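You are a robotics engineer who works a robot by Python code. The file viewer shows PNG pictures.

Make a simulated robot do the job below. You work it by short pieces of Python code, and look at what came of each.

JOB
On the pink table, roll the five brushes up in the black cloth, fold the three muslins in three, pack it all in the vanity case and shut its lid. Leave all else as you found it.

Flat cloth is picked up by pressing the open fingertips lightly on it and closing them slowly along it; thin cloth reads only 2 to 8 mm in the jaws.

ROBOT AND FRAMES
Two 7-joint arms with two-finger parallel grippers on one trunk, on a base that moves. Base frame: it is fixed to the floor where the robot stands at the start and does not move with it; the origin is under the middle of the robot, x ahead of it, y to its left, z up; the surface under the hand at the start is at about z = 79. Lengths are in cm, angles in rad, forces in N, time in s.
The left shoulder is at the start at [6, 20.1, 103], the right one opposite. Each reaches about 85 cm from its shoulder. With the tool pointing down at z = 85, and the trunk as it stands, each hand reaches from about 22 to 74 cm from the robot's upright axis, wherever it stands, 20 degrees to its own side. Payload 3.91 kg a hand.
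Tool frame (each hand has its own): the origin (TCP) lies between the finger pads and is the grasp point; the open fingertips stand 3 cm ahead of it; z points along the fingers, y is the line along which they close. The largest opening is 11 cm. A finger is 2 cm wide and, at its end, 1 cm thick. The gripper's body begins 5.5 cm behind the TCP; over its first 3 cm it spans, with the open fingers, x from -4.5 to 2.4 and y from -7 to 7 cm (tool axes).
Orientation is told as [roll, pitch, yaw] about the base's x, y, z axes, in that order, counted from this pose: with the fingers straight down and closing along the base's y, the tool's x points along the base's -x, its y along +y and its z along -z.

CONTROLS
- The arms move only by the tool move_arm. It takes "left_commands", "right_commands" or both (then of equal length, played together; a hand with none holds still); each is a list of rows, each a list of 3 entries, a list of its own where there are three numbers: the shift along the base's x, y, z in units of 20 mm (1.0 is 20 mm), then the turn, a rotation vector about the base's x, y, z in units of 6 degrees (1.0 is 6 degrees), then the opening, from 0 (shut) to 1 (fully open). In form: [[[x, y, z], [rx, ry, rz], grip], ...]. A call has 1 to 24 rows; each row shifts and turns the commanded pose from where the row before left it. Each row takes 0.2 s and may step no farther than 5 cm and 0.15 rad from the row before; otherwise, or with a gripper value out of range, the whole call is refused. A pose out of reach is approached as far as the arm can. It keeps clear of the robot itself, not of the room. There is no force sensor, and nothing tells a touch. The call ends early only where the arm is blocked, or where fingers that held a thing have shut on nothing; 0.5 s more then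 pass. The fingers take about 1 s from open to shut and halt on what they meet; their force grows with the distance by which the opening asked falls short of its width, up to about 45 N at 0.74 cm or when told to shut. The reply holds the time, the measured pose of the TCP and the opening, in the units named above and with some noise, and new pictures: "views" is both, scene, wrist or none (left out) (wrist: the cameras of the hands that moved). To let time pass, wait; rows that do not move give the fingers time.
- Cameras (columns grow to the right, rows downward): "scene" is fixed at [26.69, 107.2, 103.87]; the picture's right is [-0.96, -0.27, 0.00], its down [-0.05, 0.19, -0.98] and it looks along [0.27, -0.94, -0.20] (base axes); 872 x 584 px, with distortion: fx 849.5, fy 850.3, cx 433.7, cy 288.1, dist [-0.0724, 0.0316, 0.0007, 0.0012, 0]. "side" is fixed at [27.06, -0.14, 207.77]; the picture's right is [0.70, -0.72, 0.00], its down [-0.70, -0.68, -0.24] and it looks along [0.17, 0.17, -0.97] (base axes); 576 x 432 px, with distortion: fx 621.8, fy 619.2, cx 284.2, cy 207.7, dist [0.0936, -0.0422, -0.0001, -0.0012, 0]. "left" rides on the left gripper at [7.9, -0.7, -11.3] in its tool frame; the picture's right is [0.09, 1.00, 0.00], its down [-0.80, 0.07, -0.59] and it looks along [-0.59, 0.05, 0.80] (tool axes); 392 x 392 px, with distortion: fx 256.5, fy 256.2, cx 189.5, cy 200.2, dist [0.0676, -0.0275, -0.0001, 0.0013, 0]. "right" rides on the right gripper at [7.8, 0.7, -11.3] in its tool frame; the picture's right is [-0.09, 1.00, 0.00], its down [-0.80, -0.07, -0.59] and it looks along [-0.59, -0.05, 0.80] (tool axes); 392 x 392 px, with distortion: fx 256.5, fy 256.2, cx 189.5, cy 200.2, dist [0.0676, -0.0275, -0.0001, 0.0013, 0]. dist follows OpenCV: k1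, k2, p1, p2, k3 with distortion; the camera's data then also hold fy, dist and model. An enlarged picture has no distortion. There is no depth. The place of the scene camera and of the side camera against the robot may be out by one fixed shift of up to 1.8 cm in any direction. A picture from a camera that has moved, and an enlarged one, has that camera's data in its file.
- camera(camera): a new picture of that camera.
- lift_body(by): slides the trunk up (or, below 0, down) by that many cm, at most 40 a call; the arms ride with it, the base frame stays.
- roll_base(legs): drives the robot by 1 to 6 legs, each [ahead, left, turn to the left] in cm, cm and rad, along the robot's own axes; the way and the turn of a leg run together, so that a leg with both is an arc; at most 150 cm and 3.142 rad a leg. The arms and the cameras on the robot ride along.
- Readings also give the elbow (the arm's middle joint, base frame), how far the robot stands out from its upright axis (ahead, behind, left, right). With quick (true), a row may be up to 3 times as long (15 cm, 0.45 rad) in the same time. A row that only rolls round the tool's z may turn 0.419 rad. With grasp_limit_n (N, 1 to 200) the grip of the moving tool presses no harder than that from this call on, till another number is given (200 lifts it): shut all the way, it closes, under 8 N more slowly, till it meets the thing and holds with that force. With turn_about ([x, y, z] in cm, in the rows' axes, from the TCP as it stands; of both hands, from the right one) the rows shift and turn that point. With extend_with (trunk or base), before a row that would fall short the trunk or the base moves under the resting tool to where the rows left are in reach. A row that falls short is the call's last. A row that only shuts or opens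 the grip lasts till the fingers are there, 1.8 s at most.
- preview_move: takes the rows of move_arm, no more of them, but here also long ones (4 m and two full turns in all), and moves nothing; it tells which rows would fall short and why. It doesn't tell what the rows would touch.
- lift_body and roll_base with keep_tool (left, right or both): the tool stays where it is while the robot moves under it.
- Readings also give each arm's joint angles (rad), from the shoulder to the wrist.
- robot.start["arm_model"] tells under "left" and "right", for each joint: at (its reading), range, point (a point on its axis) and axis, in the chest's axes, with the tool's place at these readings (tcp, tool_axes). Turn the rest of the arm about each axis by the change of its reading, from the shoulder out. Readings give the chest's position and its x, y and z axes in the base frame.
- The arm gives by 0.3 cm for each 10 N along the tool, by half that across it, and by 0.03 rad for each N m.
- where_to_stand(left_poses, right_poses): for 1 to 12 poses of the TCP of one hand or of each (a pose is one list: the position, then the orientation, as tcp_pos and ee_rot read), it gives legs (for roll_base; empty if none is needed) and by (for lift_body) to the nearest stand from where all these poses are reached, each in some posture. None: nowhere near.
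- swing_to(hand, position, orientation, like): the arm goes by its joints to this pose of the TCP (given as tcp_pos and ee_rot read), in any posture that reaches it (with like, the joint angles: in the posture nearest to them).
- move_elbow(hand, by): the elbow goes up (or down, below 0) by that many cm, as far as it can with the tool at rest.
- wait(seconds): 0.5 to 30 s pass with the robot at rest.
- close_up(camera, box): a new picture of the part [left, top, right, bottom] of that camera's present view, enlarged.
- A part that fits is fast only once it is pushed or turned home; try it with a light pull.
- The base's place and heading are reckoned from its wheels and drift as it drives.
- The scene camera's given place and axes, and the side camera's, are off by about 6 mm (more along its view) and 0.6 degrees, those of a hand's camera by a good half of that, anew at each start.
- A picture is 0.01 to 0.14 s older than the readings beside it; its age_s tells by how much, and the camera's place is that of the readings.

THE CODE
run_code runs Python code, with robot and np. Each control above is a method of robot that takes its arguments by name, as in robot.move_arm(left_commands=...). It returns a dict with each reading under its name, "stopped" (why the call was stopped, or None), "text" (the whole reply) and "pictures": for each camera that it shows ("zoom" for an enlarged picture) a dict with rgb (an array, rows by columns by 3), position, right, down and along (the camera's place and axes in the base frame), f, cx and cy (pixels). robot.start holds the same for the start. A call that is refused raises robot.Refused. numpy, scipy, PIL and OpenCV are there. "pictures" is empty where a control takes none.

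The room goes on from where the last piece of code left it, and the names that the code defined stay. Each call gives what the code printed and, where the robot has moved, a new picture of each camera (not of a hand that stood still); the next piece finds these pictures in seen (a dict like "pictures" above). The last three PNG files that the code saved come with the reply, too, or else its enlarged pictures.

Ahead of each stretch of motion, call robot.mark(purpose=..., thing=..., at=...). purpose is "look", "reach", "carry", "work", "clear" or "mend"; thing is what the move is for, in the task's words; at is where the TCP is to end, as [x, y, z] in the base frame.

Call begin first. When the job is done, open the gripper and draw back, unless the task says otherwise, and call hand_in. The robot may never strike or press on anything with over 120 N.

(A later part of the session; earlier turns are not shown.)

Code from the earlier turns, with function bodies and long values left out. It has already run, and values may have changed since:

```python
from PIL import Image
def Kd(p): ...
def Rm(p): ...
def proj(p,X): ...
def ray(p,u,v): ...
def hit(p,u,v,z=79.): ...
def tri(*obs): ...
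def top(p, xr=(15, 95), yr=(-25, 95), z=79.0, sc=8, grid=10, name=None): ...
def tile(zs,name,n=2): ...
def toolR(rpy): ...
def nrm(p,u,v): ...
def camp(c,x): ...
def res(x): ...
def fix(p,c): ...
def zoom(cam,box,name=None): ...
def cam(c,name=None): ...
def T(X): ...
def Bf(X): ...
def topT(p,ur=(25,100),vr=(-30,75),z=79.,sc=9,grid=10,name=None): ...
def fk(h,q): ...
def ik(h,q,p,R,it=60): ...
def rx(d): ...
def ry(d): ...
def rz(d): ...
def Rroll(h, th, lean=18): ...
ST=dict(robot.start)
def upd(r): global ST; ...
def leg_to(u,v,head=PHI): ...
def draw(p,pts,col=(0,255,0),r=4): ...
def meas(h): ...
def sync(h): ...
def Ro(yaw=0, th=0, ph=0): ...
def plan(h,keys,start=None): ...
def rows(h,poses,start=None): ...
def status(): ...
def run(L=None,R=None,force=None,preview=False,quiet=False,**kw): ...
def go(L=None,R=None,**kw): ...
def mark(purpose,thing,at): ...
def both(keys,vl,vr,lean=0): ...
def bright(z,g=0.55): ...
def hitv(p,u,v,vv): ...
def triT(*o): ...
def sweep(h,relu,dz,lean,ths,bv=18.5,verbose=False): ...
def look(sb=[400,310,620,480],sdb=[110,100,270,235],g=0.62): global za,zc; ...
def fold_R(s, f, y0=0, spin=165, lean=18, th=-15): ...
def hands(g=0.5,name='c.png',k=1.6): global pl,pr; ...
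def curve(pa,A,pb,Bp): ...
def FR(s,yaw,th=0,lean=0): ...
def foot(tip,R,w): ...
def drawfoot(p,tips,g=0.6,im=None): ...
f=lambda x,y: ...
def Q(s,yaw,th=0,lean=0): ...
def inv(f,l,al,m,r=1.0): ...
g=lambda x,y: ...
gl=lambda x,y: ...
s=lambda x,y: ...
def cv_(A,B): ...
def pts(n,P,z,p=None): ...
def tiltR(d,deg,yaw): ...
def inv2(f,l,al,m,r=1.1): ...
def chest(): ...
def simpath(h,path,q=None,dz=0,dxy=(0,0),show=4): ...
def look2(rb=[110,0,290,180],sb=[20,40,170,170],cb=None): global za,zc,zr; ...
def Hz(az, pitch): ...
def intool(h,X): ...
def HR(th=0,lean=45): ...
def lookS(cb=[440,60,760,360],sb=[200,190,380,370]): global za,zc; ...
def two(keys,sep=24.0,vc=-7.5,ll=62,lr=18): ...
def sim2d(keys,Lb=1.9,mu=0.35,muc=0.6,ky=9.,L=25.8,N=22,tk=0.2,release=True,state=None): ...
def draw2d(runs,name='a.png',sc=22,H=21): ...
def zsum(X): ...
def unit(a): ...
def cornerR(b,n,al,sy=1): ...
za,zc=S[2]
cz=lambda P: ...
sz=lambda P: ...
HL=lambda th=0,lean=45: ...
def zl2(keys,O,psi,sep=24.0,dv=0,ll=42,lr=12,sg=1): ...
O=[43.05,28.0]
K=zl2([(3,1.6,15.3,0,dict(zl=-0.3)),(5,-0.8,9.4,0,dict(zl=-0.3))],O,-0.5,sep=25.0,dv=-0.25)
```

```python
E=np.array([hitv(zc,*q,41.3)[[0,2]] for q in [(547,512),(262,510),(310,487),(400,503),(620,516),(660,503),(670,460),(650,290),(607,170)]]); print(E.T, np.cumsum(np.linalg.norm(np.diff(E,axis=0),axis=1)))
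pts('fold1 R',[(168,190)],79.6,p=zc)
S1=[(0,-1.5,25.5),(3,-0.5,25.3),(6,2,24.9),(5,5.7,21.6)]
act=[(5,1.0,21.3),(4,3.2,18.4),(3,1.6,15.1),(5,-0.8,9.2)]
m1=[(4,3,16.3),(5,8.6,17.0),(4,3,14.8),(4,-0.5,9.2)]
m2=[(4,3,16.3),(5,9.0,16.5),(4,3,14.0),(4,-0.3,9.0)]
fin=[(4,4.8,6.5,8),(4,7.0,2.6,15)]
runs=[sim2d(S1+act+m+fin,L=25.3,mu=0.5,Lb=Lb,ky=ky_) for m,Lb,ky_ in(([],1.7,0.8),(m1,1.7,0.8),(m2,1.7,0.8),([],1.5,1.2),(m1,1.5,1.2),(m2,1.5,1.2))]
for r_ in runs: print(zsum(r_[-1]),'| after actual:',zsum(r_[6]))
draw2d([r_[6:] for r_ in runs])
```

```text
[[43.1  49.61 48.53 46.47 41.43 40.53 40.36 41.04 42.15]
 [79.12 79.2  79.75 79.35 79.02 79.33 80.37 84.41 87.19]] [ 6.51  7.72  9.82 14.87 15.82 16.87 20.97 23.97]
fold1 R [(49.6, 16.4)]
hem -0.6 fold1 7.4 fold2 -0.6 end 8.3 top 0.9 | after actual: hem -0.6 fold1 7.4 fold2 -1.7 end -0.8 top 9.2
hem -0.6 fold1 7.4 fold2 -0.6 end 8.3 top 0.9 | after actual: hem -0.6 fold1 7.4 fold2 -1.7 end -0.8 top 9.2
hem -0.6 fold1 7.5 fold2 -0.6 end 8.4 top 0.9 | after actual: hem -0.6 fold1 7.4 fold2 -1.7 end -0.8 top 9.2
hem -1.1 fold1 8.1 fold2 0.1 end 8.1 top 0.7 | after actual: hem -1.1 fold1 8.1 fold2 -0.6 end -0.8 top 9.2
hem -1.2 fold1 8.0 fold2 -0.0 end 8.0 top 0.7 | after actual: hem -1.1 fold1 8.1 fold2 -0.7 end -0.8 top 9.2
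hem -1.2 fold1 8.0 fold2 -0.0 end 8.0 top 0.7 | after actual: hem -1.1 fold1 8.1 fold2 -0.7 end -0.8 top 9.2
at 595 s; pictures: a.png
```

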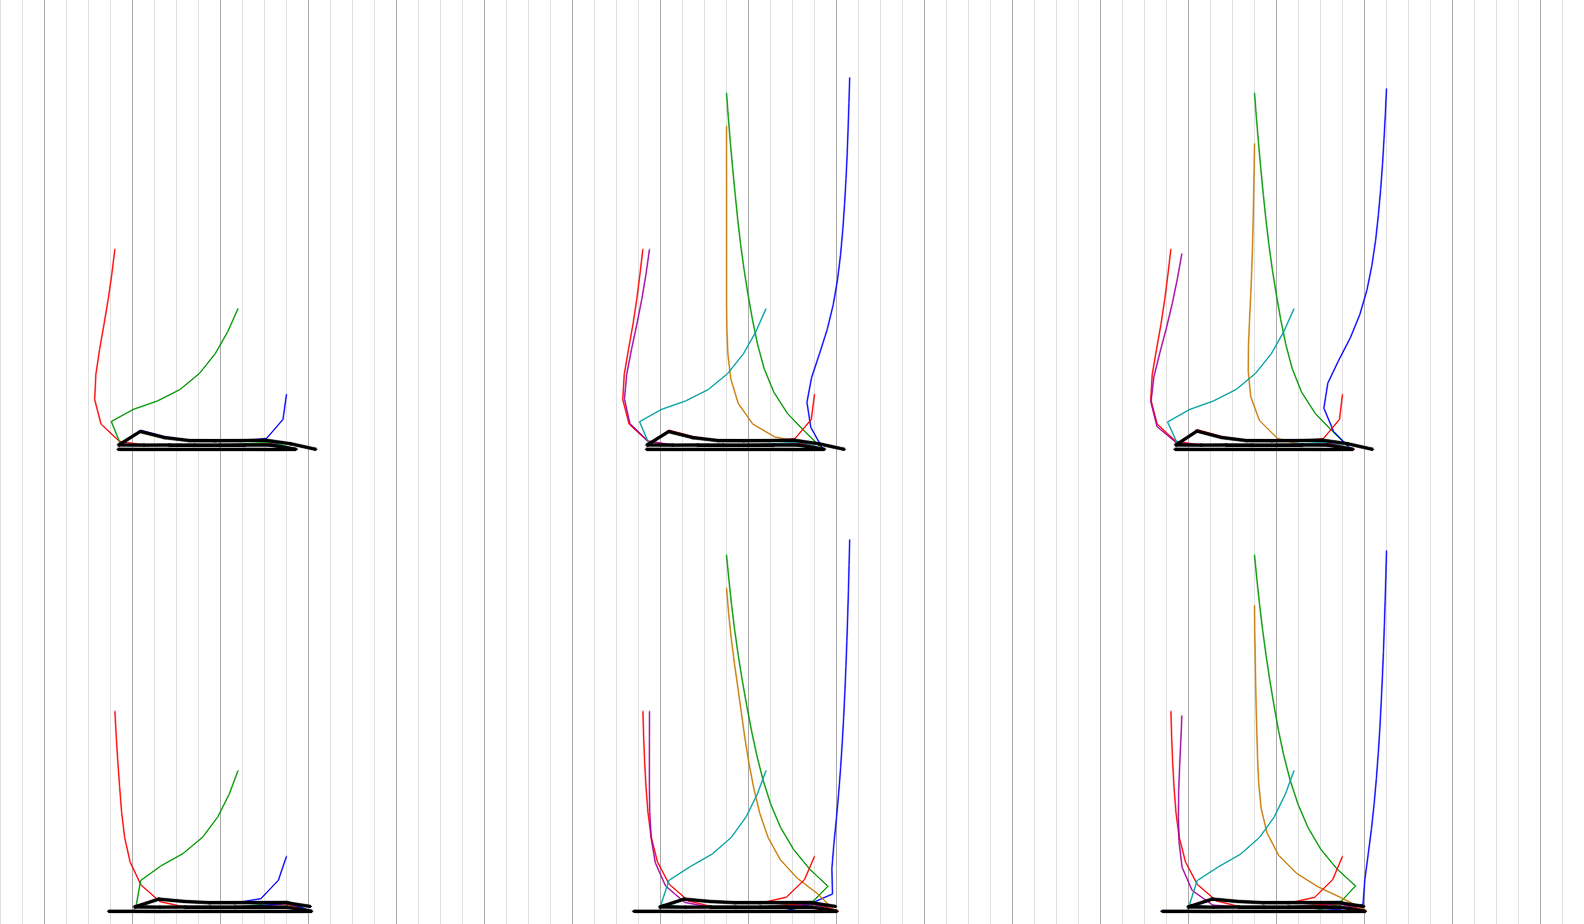

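```python
K=zl2([(6,4.0,20.3,0,dict(zl=-0.2)),(3,8.0,19.6,0,dict(zl=-0.2)),(3,9.6,17.0,0,dict(zl=-0.2))],O,-0.5,sep=25.1,dv=-0.1)
mark('mend','green muslin',K[0][-1][1])
go(*K)
lookS(cb=[450,290,670,490],sb=[70,130,250,270])
```

```text
left tip [52.53 40.37 95.85] err [-0.23  0.    0.05] rot err 0.3 w 0.16 q [ 0.55  0.35  0.23  1.77  0.31  1.18 -2.04] elb [ 27.  55. 131.]
right tip [52.43 15.29 96.08] err [-0.11  0.02  0.08] rot err 0.3 w 0.18 q [-0.76  0.5  -0.4   1.78  0.07  0.95  1.93] elb [ 28.  -2. 135.]
at 598 s; pictures: scene, right, left, side, a.png, b.png
```

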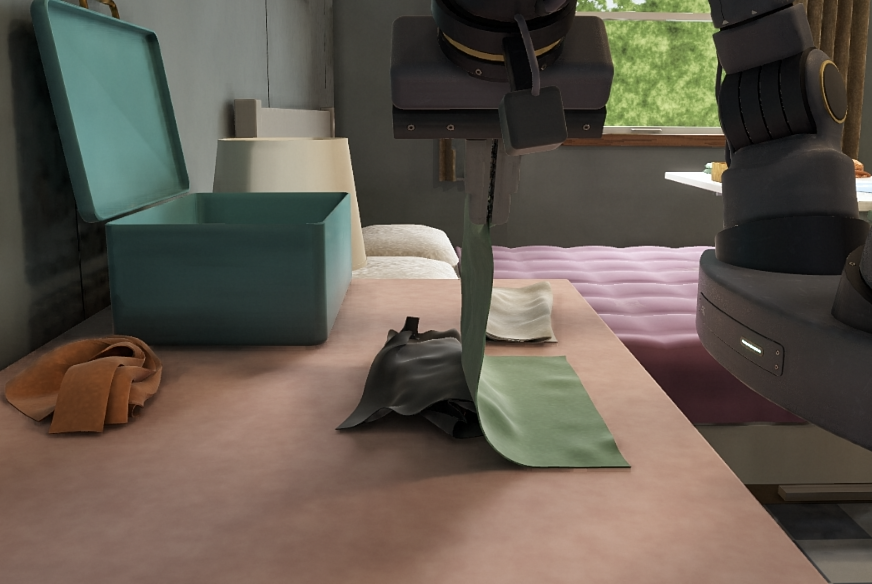

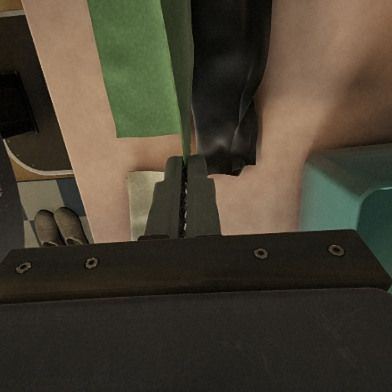

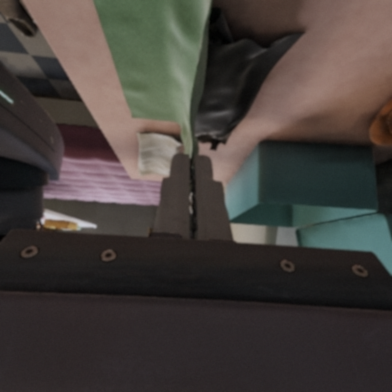

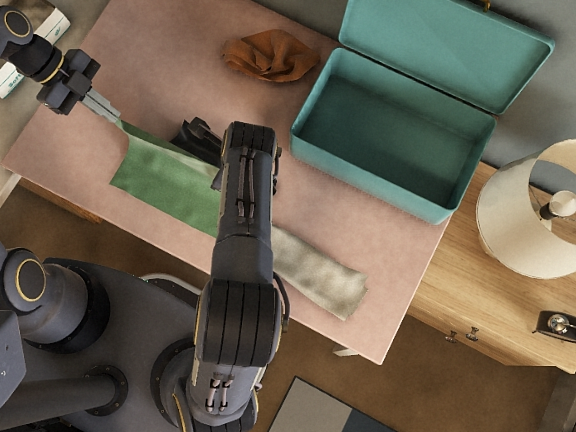

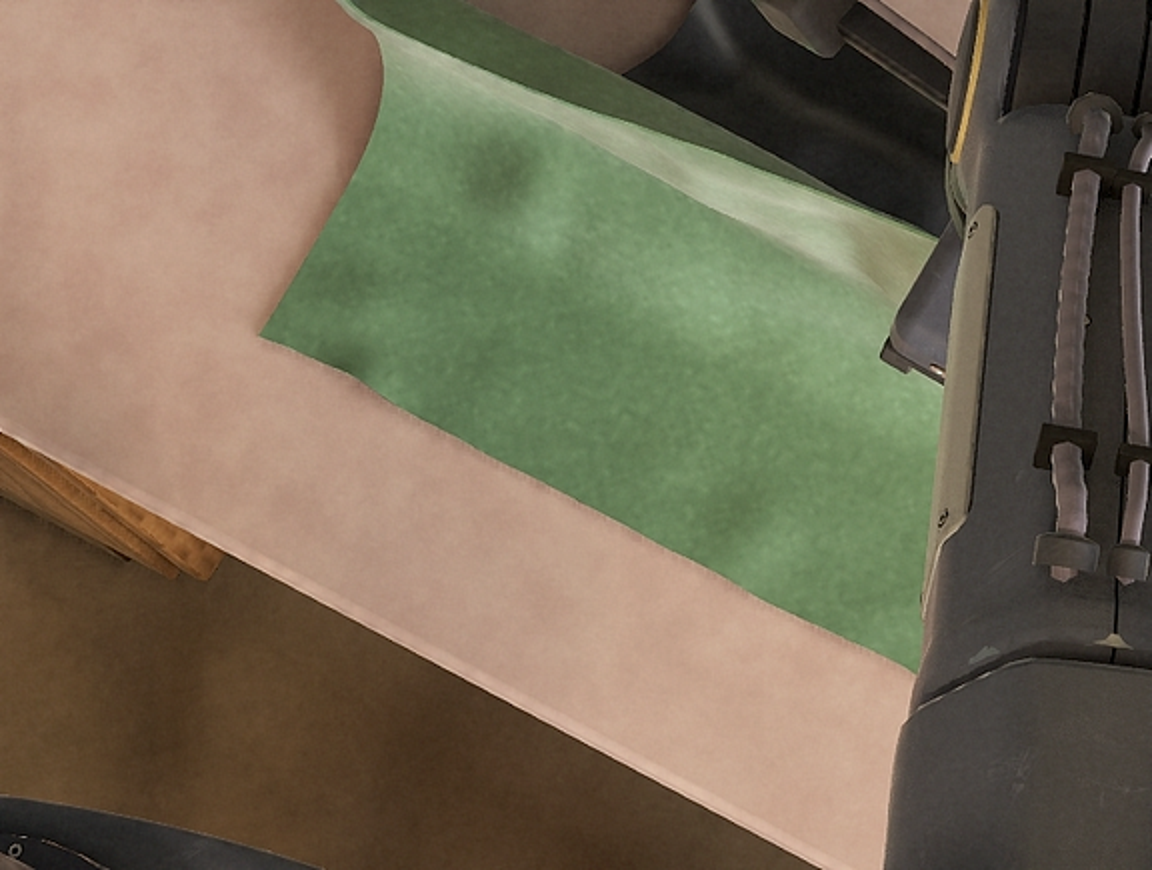

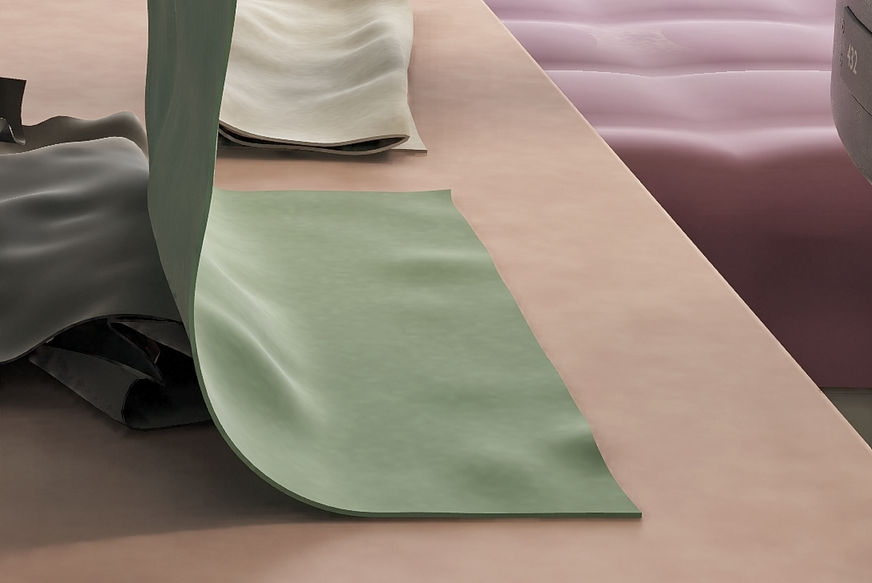

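```python
O=[42.9,28.05]
K=zl2([(3,6.3,15.5,0,dict(zl=-0.2)),(4,2.3,13.2,0,dict(zl=-0.2)),(4,-0.3,9.6,0,dict(zl=-0.2))],O,-0.5,sep=25.1,dv=-0.1)
mark('work','green muslin',K[0][-1][1])
go(*K)
lookS(cb=[480,290,700,490],sb=[70,130,250,270]); hands(0.8,k=2.2)
```

```text
left tip [42.43 40.51 88.48] err [-0.28  0.    0.08] rot err 0.3 w 0.16 q [ 0.72  0.3   0.17  2.13  0.34  0.95 -2.35] elb [ 24.  55. 131.]
right tip [42.4  15.37 88.69] err [-0.08 -0.03  0.09] rot err 0.2 w 0.18 q [-0.85  0.46 -0.38  2.19  0.07  0.59  2.01] elb [ 26.  -2. 135.]
at 601 s; pictures: scene, right, left, side, a.png, b.png, c.png
```

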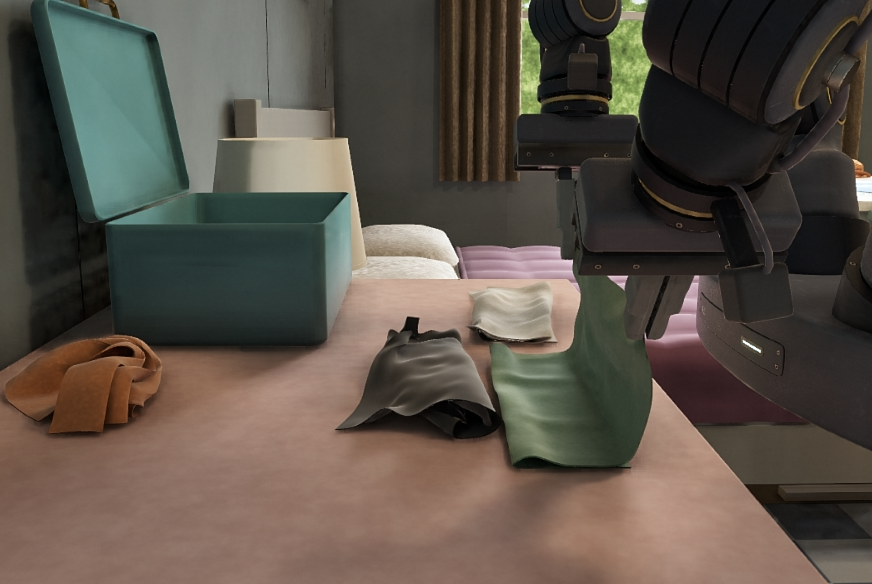

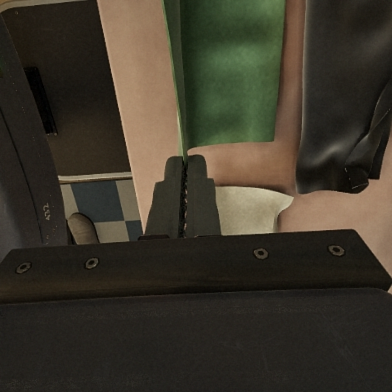

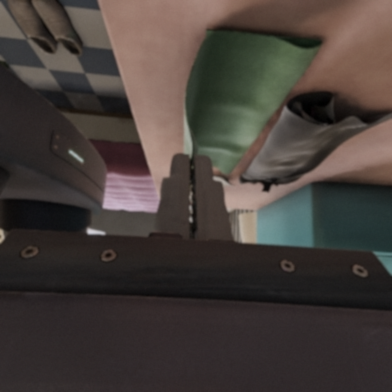

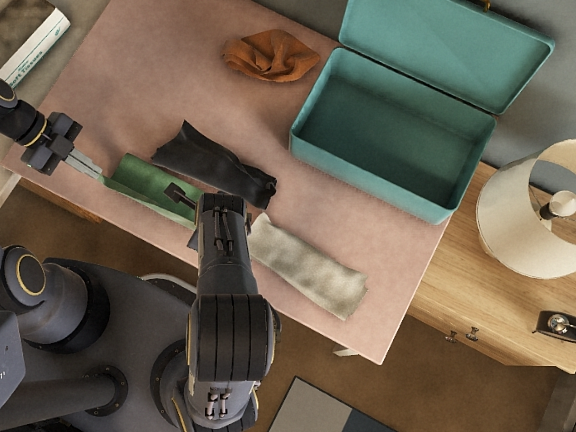

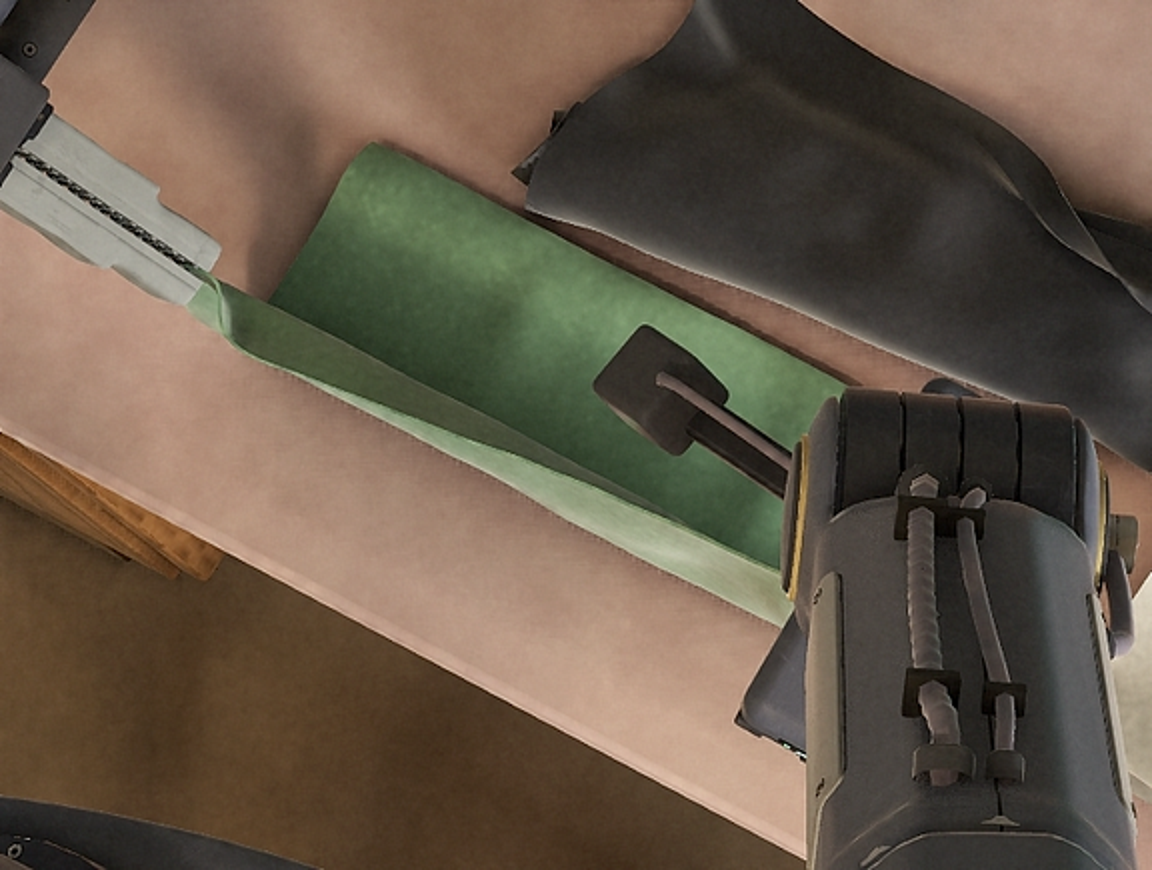

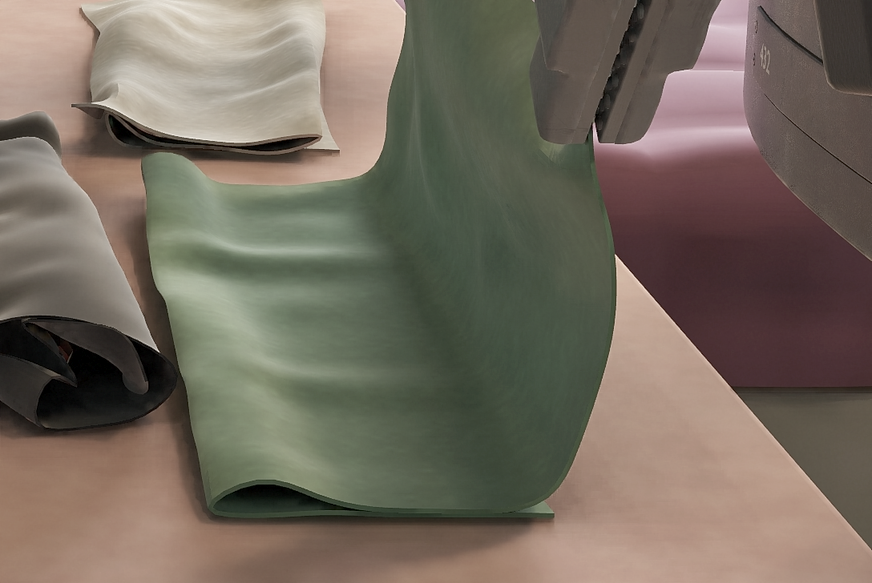

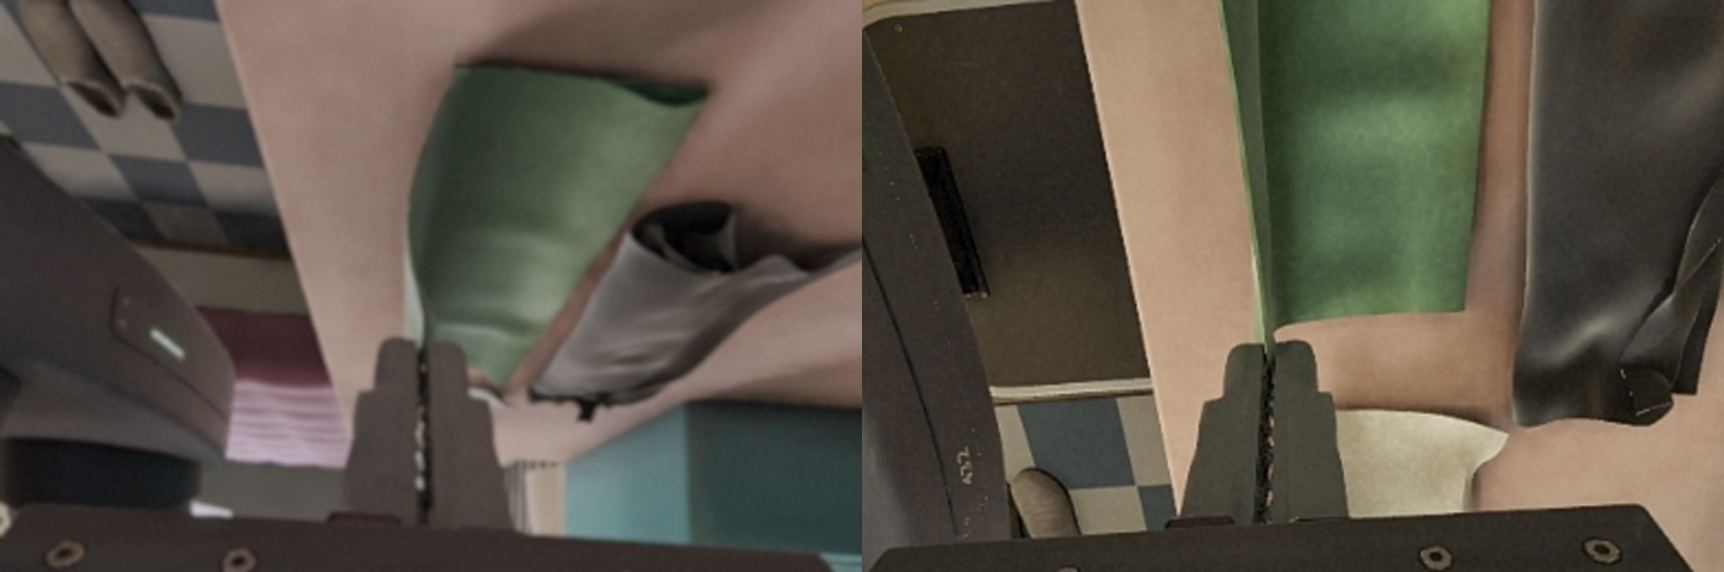

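```python
K=zl2([(2,0.0,8.6,0,dict(zr=-0.3)),(4,3.6,5.9,8,dict(zr=-0.3)),(4,6.8,2.4,18,dict(ll=38))],O,-0.5,sep=25.1,dv=-0.1)
mark('work','green muslin',K[0][-1][1])
go(*K)
lookS(cb=[480,290,700,490],sb=[70,130,250,270]); hands(0.8,k=2.2)
```

```text
left tip [49.56 40.44 81.41] err [-0.25 -0.    0.01] rot err 0.3 w 0.16 q [ 0.48  0.7   0.08  1.74  0.16  1.07 -1.93] elb [ 36.  56. 124.]
right tip [49.42 15.36 81.47] err [-0.17  0.02  0.07] rot err 0.3 w 0.18 q [-0.48  0.86 -0.26  1.75  0.21  0.88  1.77] elb [ 39.   1. 128.]
at 603 s; pictures: scene, right, left, side, a.png, b.png, c.png
```

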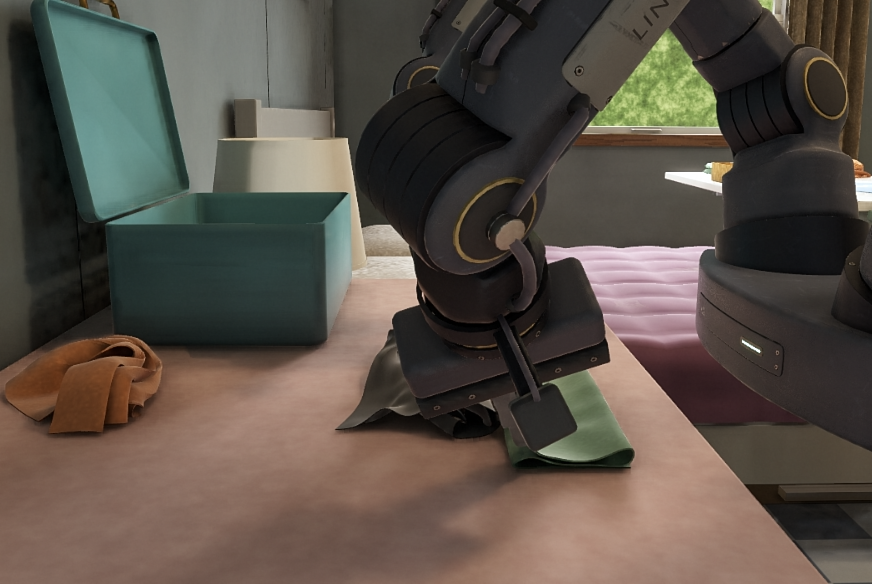

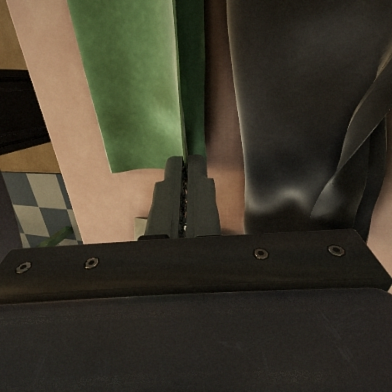

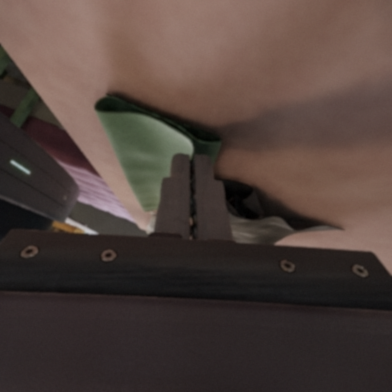

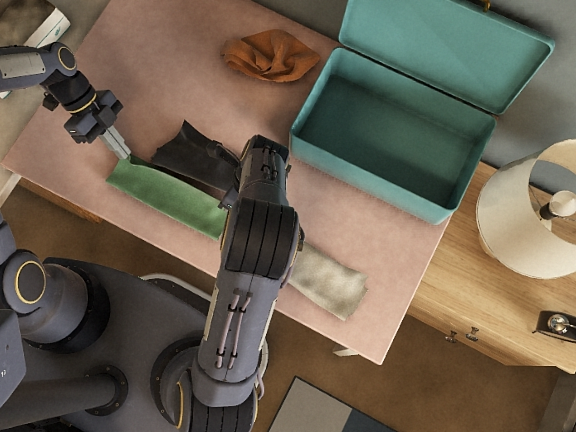

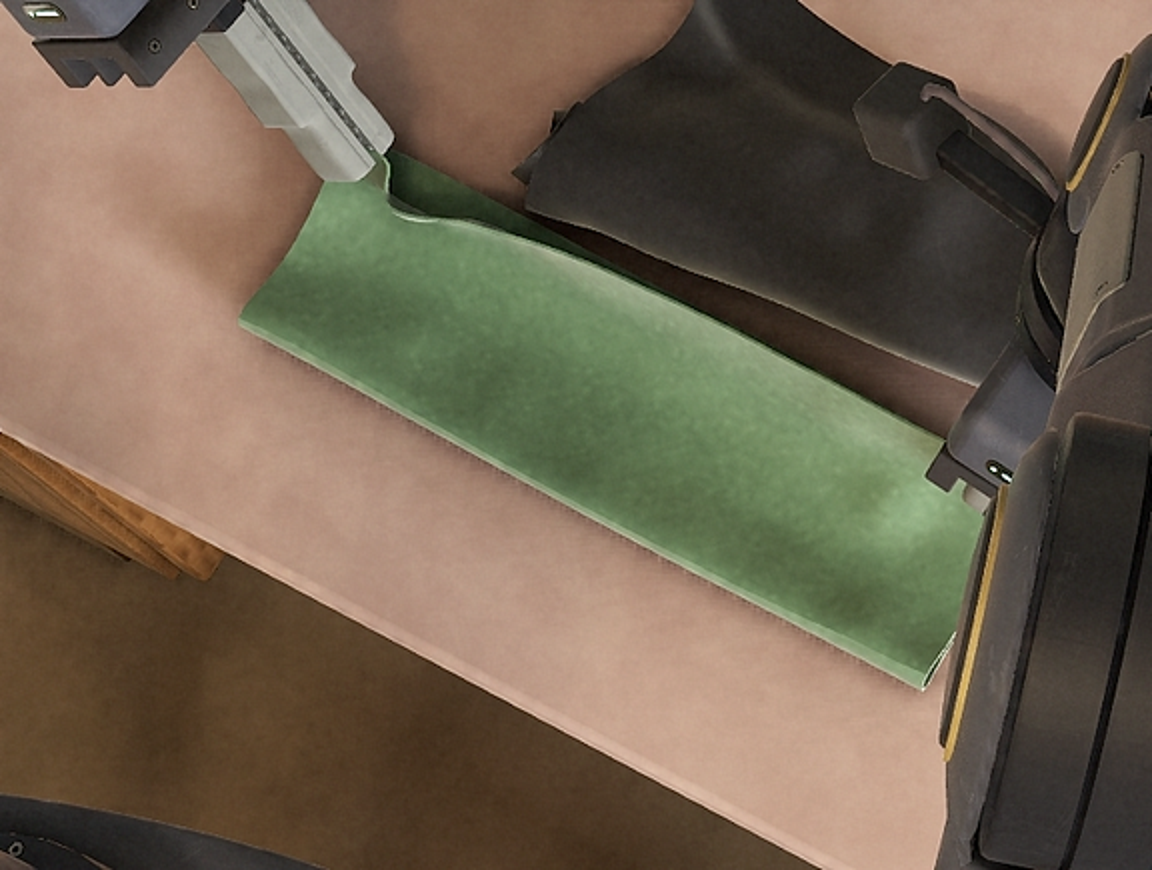

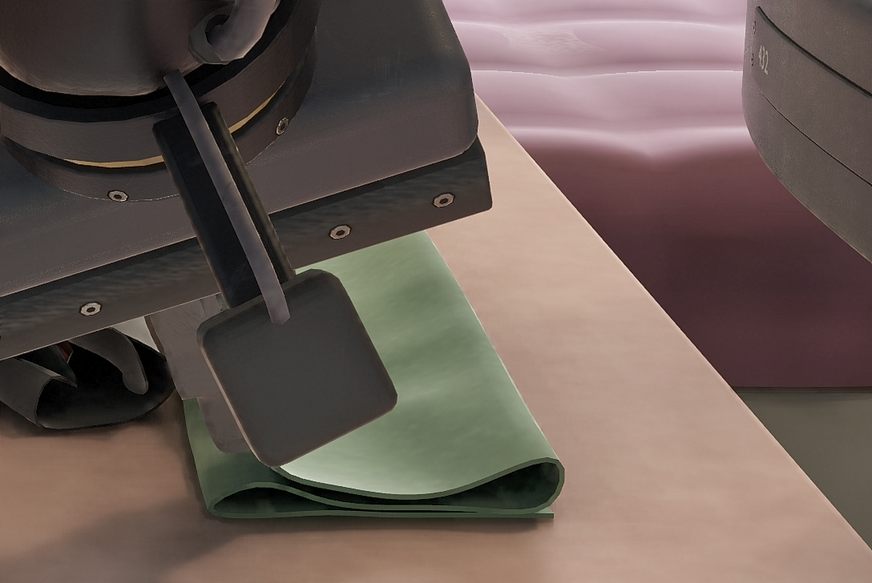

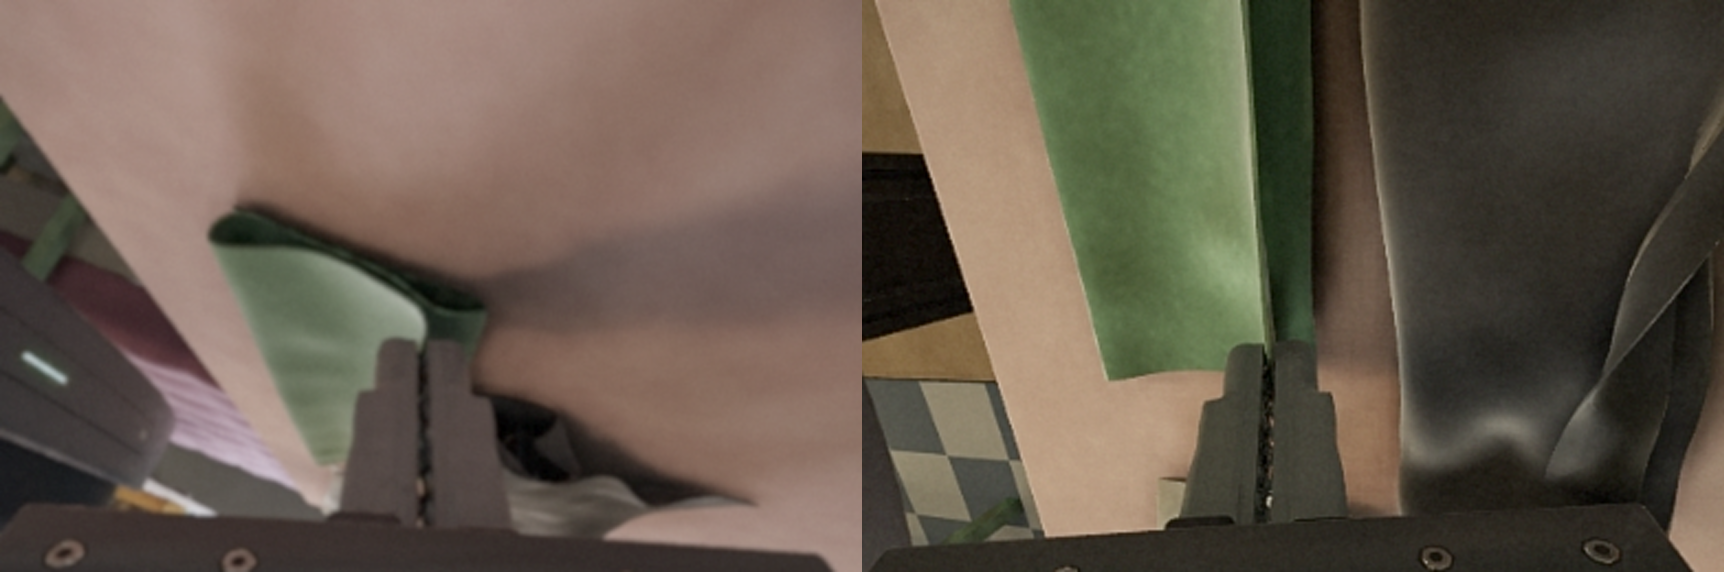

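```python
K=zl2([(2,7.5,2.0,20,dict(ll=36,xr=-0.2)),(3,8.3,2.1,20,dict(ll=36,xr=-0.4,g=1.4)),(2,9.3,3.6,18,dict(ll=33,xr=-0.7,g=1.6,sep=25.5)),(5,11,14,5,dict(ll=22,lr=10,g=2.5,sep=30))],O,-0.5,sep=25.1,dv=-0.1)
go(K[0][:1],K[1][:1],quiet=True)
mark('clear','green muslin',K[0][-1][1])
go(K[0][1:],K[1][1:])
lookS(cb=[480,320,680,490],sb=[70,130,250,270]); hands(0.8,k=2.2)
```

```text
left tip [53.79 42.83 93.12] err [-0.23 -0.02  0.12] rot err 0.2 w 2.52 q [ 0.28  0.39  0.07  1.71 -0.01  1.13 -1.75] elb [ 29.  52. 131.]
right tip [53.64 12.85 93.16] err [-0.13 -0.01  0.16] rot err 0.3 w 2.45 q [-0.63  0.59 -0.36  1.72  0.07  1.    1.86] elb [ 32.  -1. 133.]
at 606 s; pictures: scene, right, left, side, a.png, b.png, c.png
```

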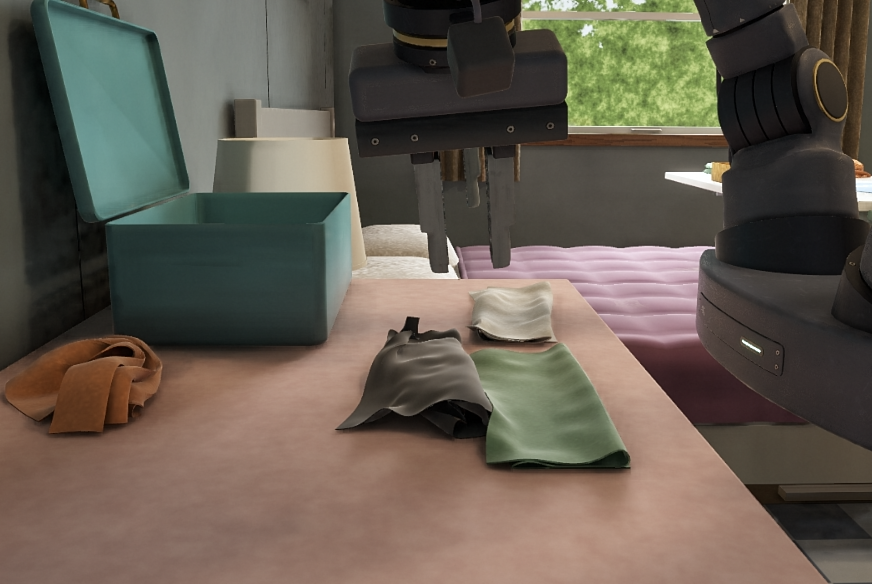

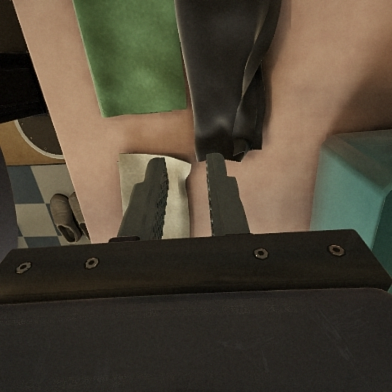

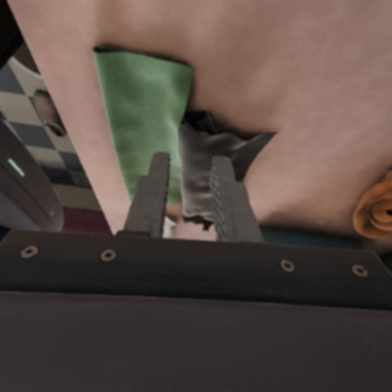

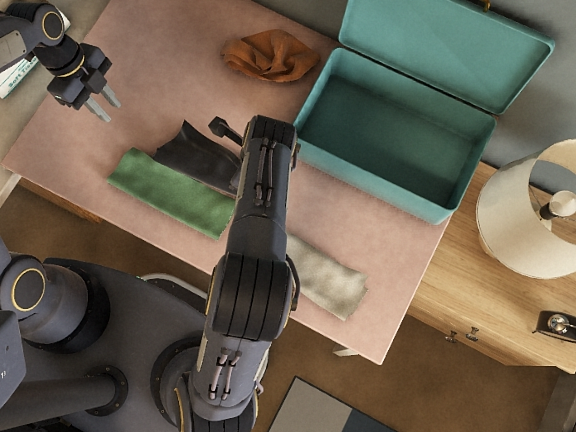

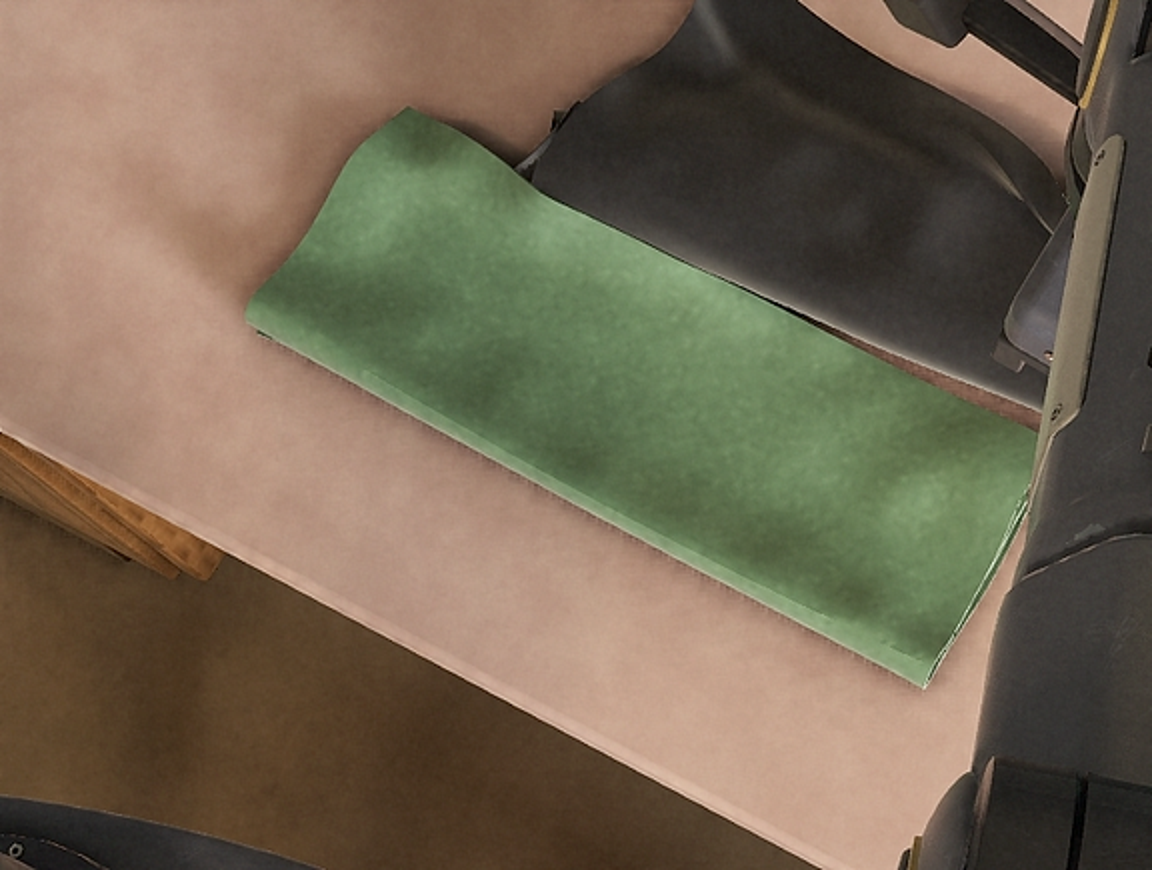

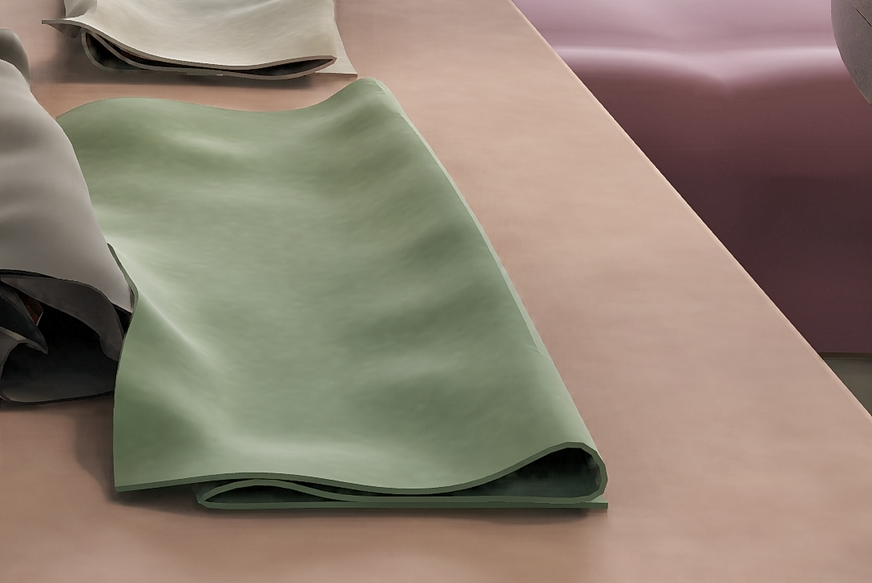

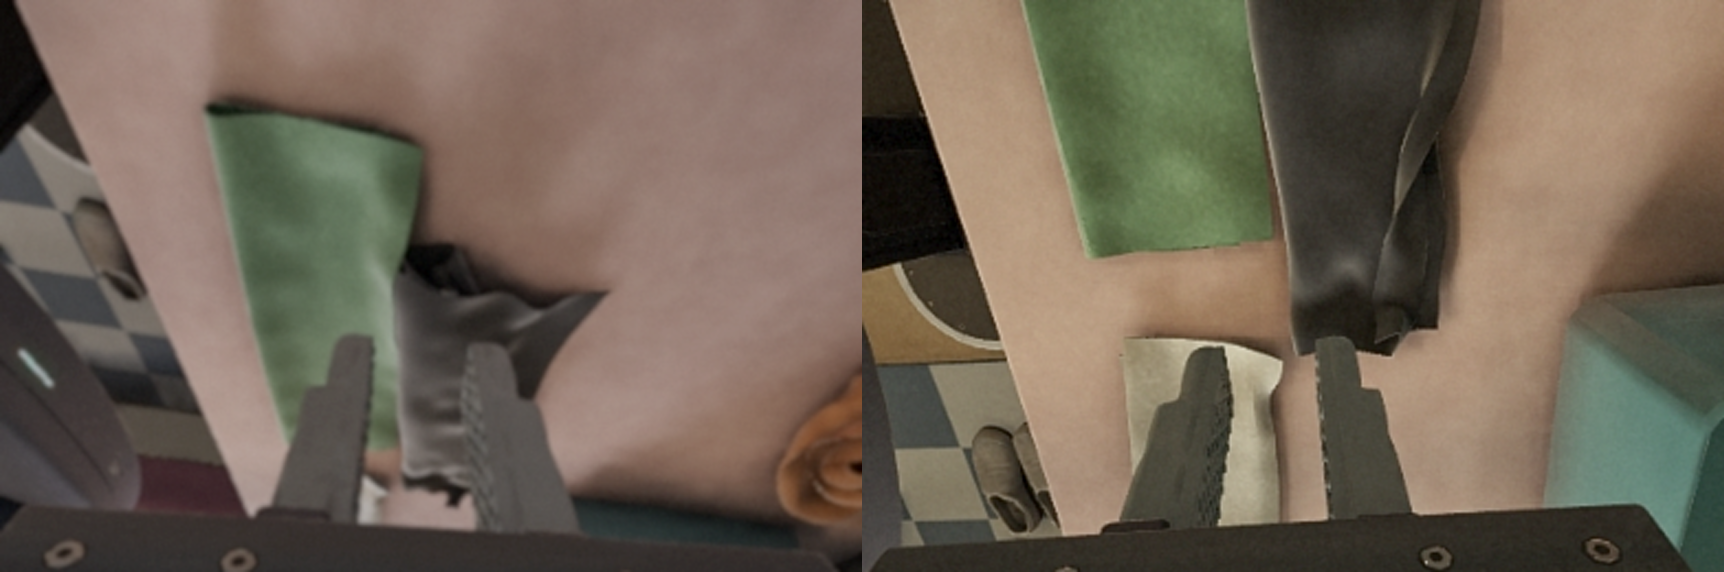

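```python
zb=zoom('side',[100,250,420,432]); Image.fromarray(bright(zb,0.6)).resize((1152,870),Image.BICUBIC).save('a.png')
print(ST['stands out'], ST['robot x, y, heading'], T([*ST['robot x, y, heading'][:2],0]))
print(robot.start.get('stands out'))
print(robot.start['text'][:1500])
```

```text
[50.0, 29.0, 40.0, 30.0] [4.92, 20.56, 0.283] [10.62 18.28  0.  ]
[52.0, 29.0, 49.0, 29.0]
clock: 0.0
left_tcp_pos: [45.15, 41.88, 96.2]
left_ee_rot: [0.002, -0.005, 0.0]
left_width: 11.0
left_joint angles: [0.281, 0.414, -0.094, 1.536, -0.342, 1.087, -0.222]
left_elbow: [19.0, 34.3, 130.7]
right_tcp_pos: [46.86, 4.34, 93.66]
right_ee_rot: [-0.002, -0.002, -0.002]
right_width: 11.0
right_joint angles: [-0.768, 0.88, -0.354, 1.44, -0.024, 1.03, 0.529]
right_elbow: [24.7, -10.5, 129.4]
trunk travel left (down, up): [-47.4, 11.6]
robot x, y, heading: [-0.1, -0.2, 0.002]
stands out: [52.0, 29.0, 49.0, 29.0]
chest position: [-0.82, 1.14, 103.47]
chest axes: [[1.0, 0.0001, 0.0079], [0.0, 0.9999, -0.011], [-0.0079, 0.011, 0.9999]]
at 606 s; pictures: a.png
```

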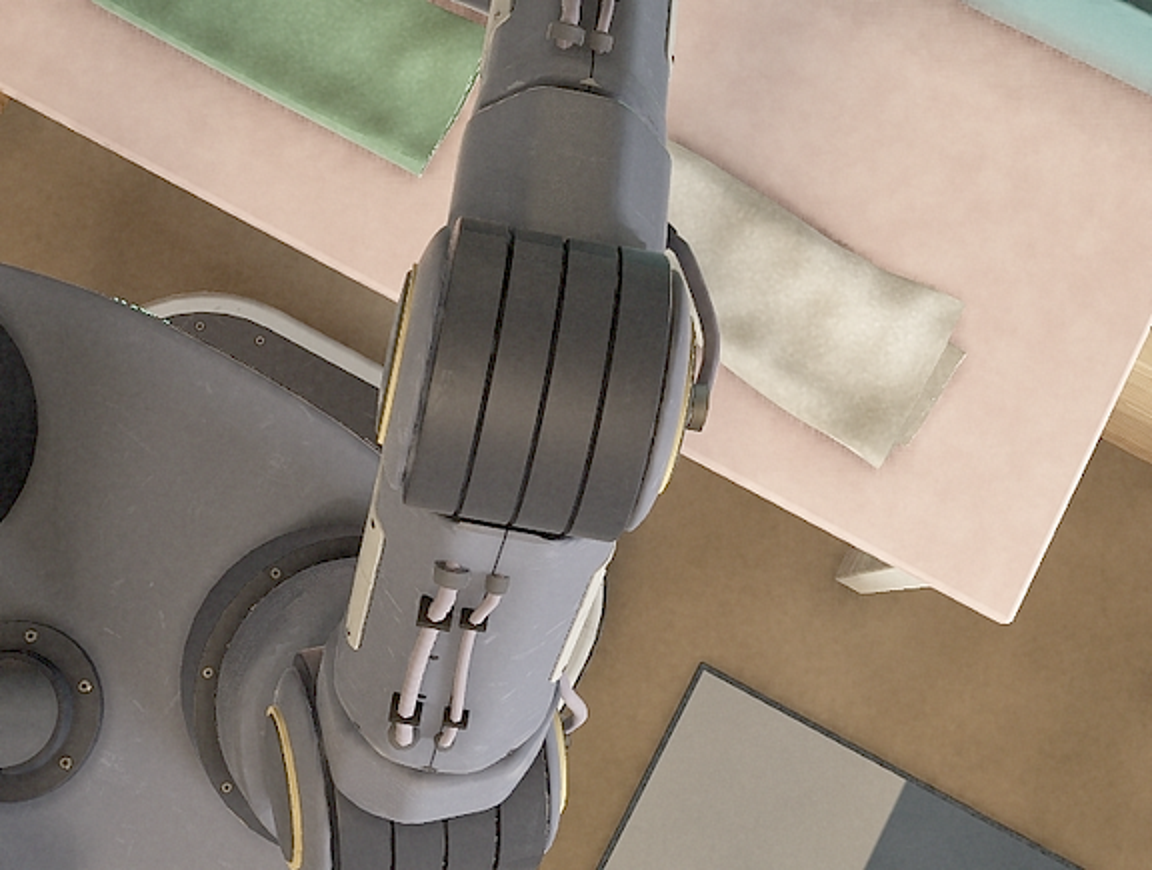

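```python
for z in (10,20,30): pts('base z%d'%z,np.array([(215,292),(370,365),(605,600),(565,690)])/2,z,p=zb)
pts('leg foot',np.array([(835,578),(860,593),(850,550)])/2,0,p=zb)
pts('chest',np.array([(0,263),(150,315),(300,400)])/2,90,p=zb)
pts('table edge',np.array([(0,93),(1010,624)])/2,79,p=zb)
pc=cam('scene'); print([hitv(pc,698,y,vv) for y,vv in((260,5),(330,5),(698 and 300,10))], hitv(pc,760,345,18.3))
```

```text
base z10 [(34.3, 38.8), (35.1, 23.6), (27.0, -3.8), (19.0, -4.3)]
base z20 [(33.9, 36.4), (34.6, 22.0), (27.0, -4.0), (19.3, -4.5)]
base z30 [(33.5, 34.0), (34.2, 20.3), (27.0, -4.3), (19.7, -4.7)]
leg foot [(38.2, -20.8), (38.1, -23.4), (41.0, -20.9)]
chest [(27.3, 30.1), (28.6, 21.8), (28.4, 12.8)]
table edge [(35.8, 39.1), (36.0, -25.8)]
[array([27.4 ,  5.  , 86.83]), array([26.91,  5.  , 79.13]), array([28.79, 10.  , 83.55])] [25.41 18.3  81.07]
at 606 s; pictures: none, as the robot has not moved
```

```python
mark('reach','orange muslin',[83.8,35,79.2])
lg=leg_to(14.4,11.3); print(lg)
r=upd(robot.roll_base(legs=[lg])); sync('left'); sync('right'); status()
print(T([*ST['robot x, y, heading'][:2],0]),ST['robot x, y, heading'],chest()[0])
za=zoom('side',[60,60,330,260]); Image.fromarray(bright(za,0.7)).resize((1152,870),Image.BICUBIC).save('a.png')
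zc=zoom('scene',[380,130,620,330]); Image.fromarray(bright(zc,0.7)).save('b.png')
im=drawfoot(za,[(*meas(h),ST[h+'_width']) for h in('left','right')],0.7); Image.fromarray(im).resize((1152,870),Image.BICUBIC).save('a.png')
im=drawfoot(zc,[(*meas(h),ST[h+'_width']) for h in('left','right')],0.7); Image.fromarray(im).save('b.png')
```

```text
[3.8089145264461233, -6.962969362540005, 0.008469985083053022]
left tip [57.37 36.26 93.08] err [0. 0. 0.] rot err 0.0 w 2.52 q [ 0.28  0.39  0.07  1.71 -0.01  1.13 -1.75] elb [ 33.  45. 131.]
right tip [57.46  6.28 93.1 ] err [0. 0. 0.] rot err 0.0 w 2.45 q [-0.63  0.59 -0.36  1.72  0.07  1.    1.86] elb [ 35.  -8. 133.]
[14.76 11.06  0.  ] [10.96, 14.84, 0.287] [ 14.57  11.26 103.32]
at 608 s; pictures: scene, right, left, side, a.png, b.png
```

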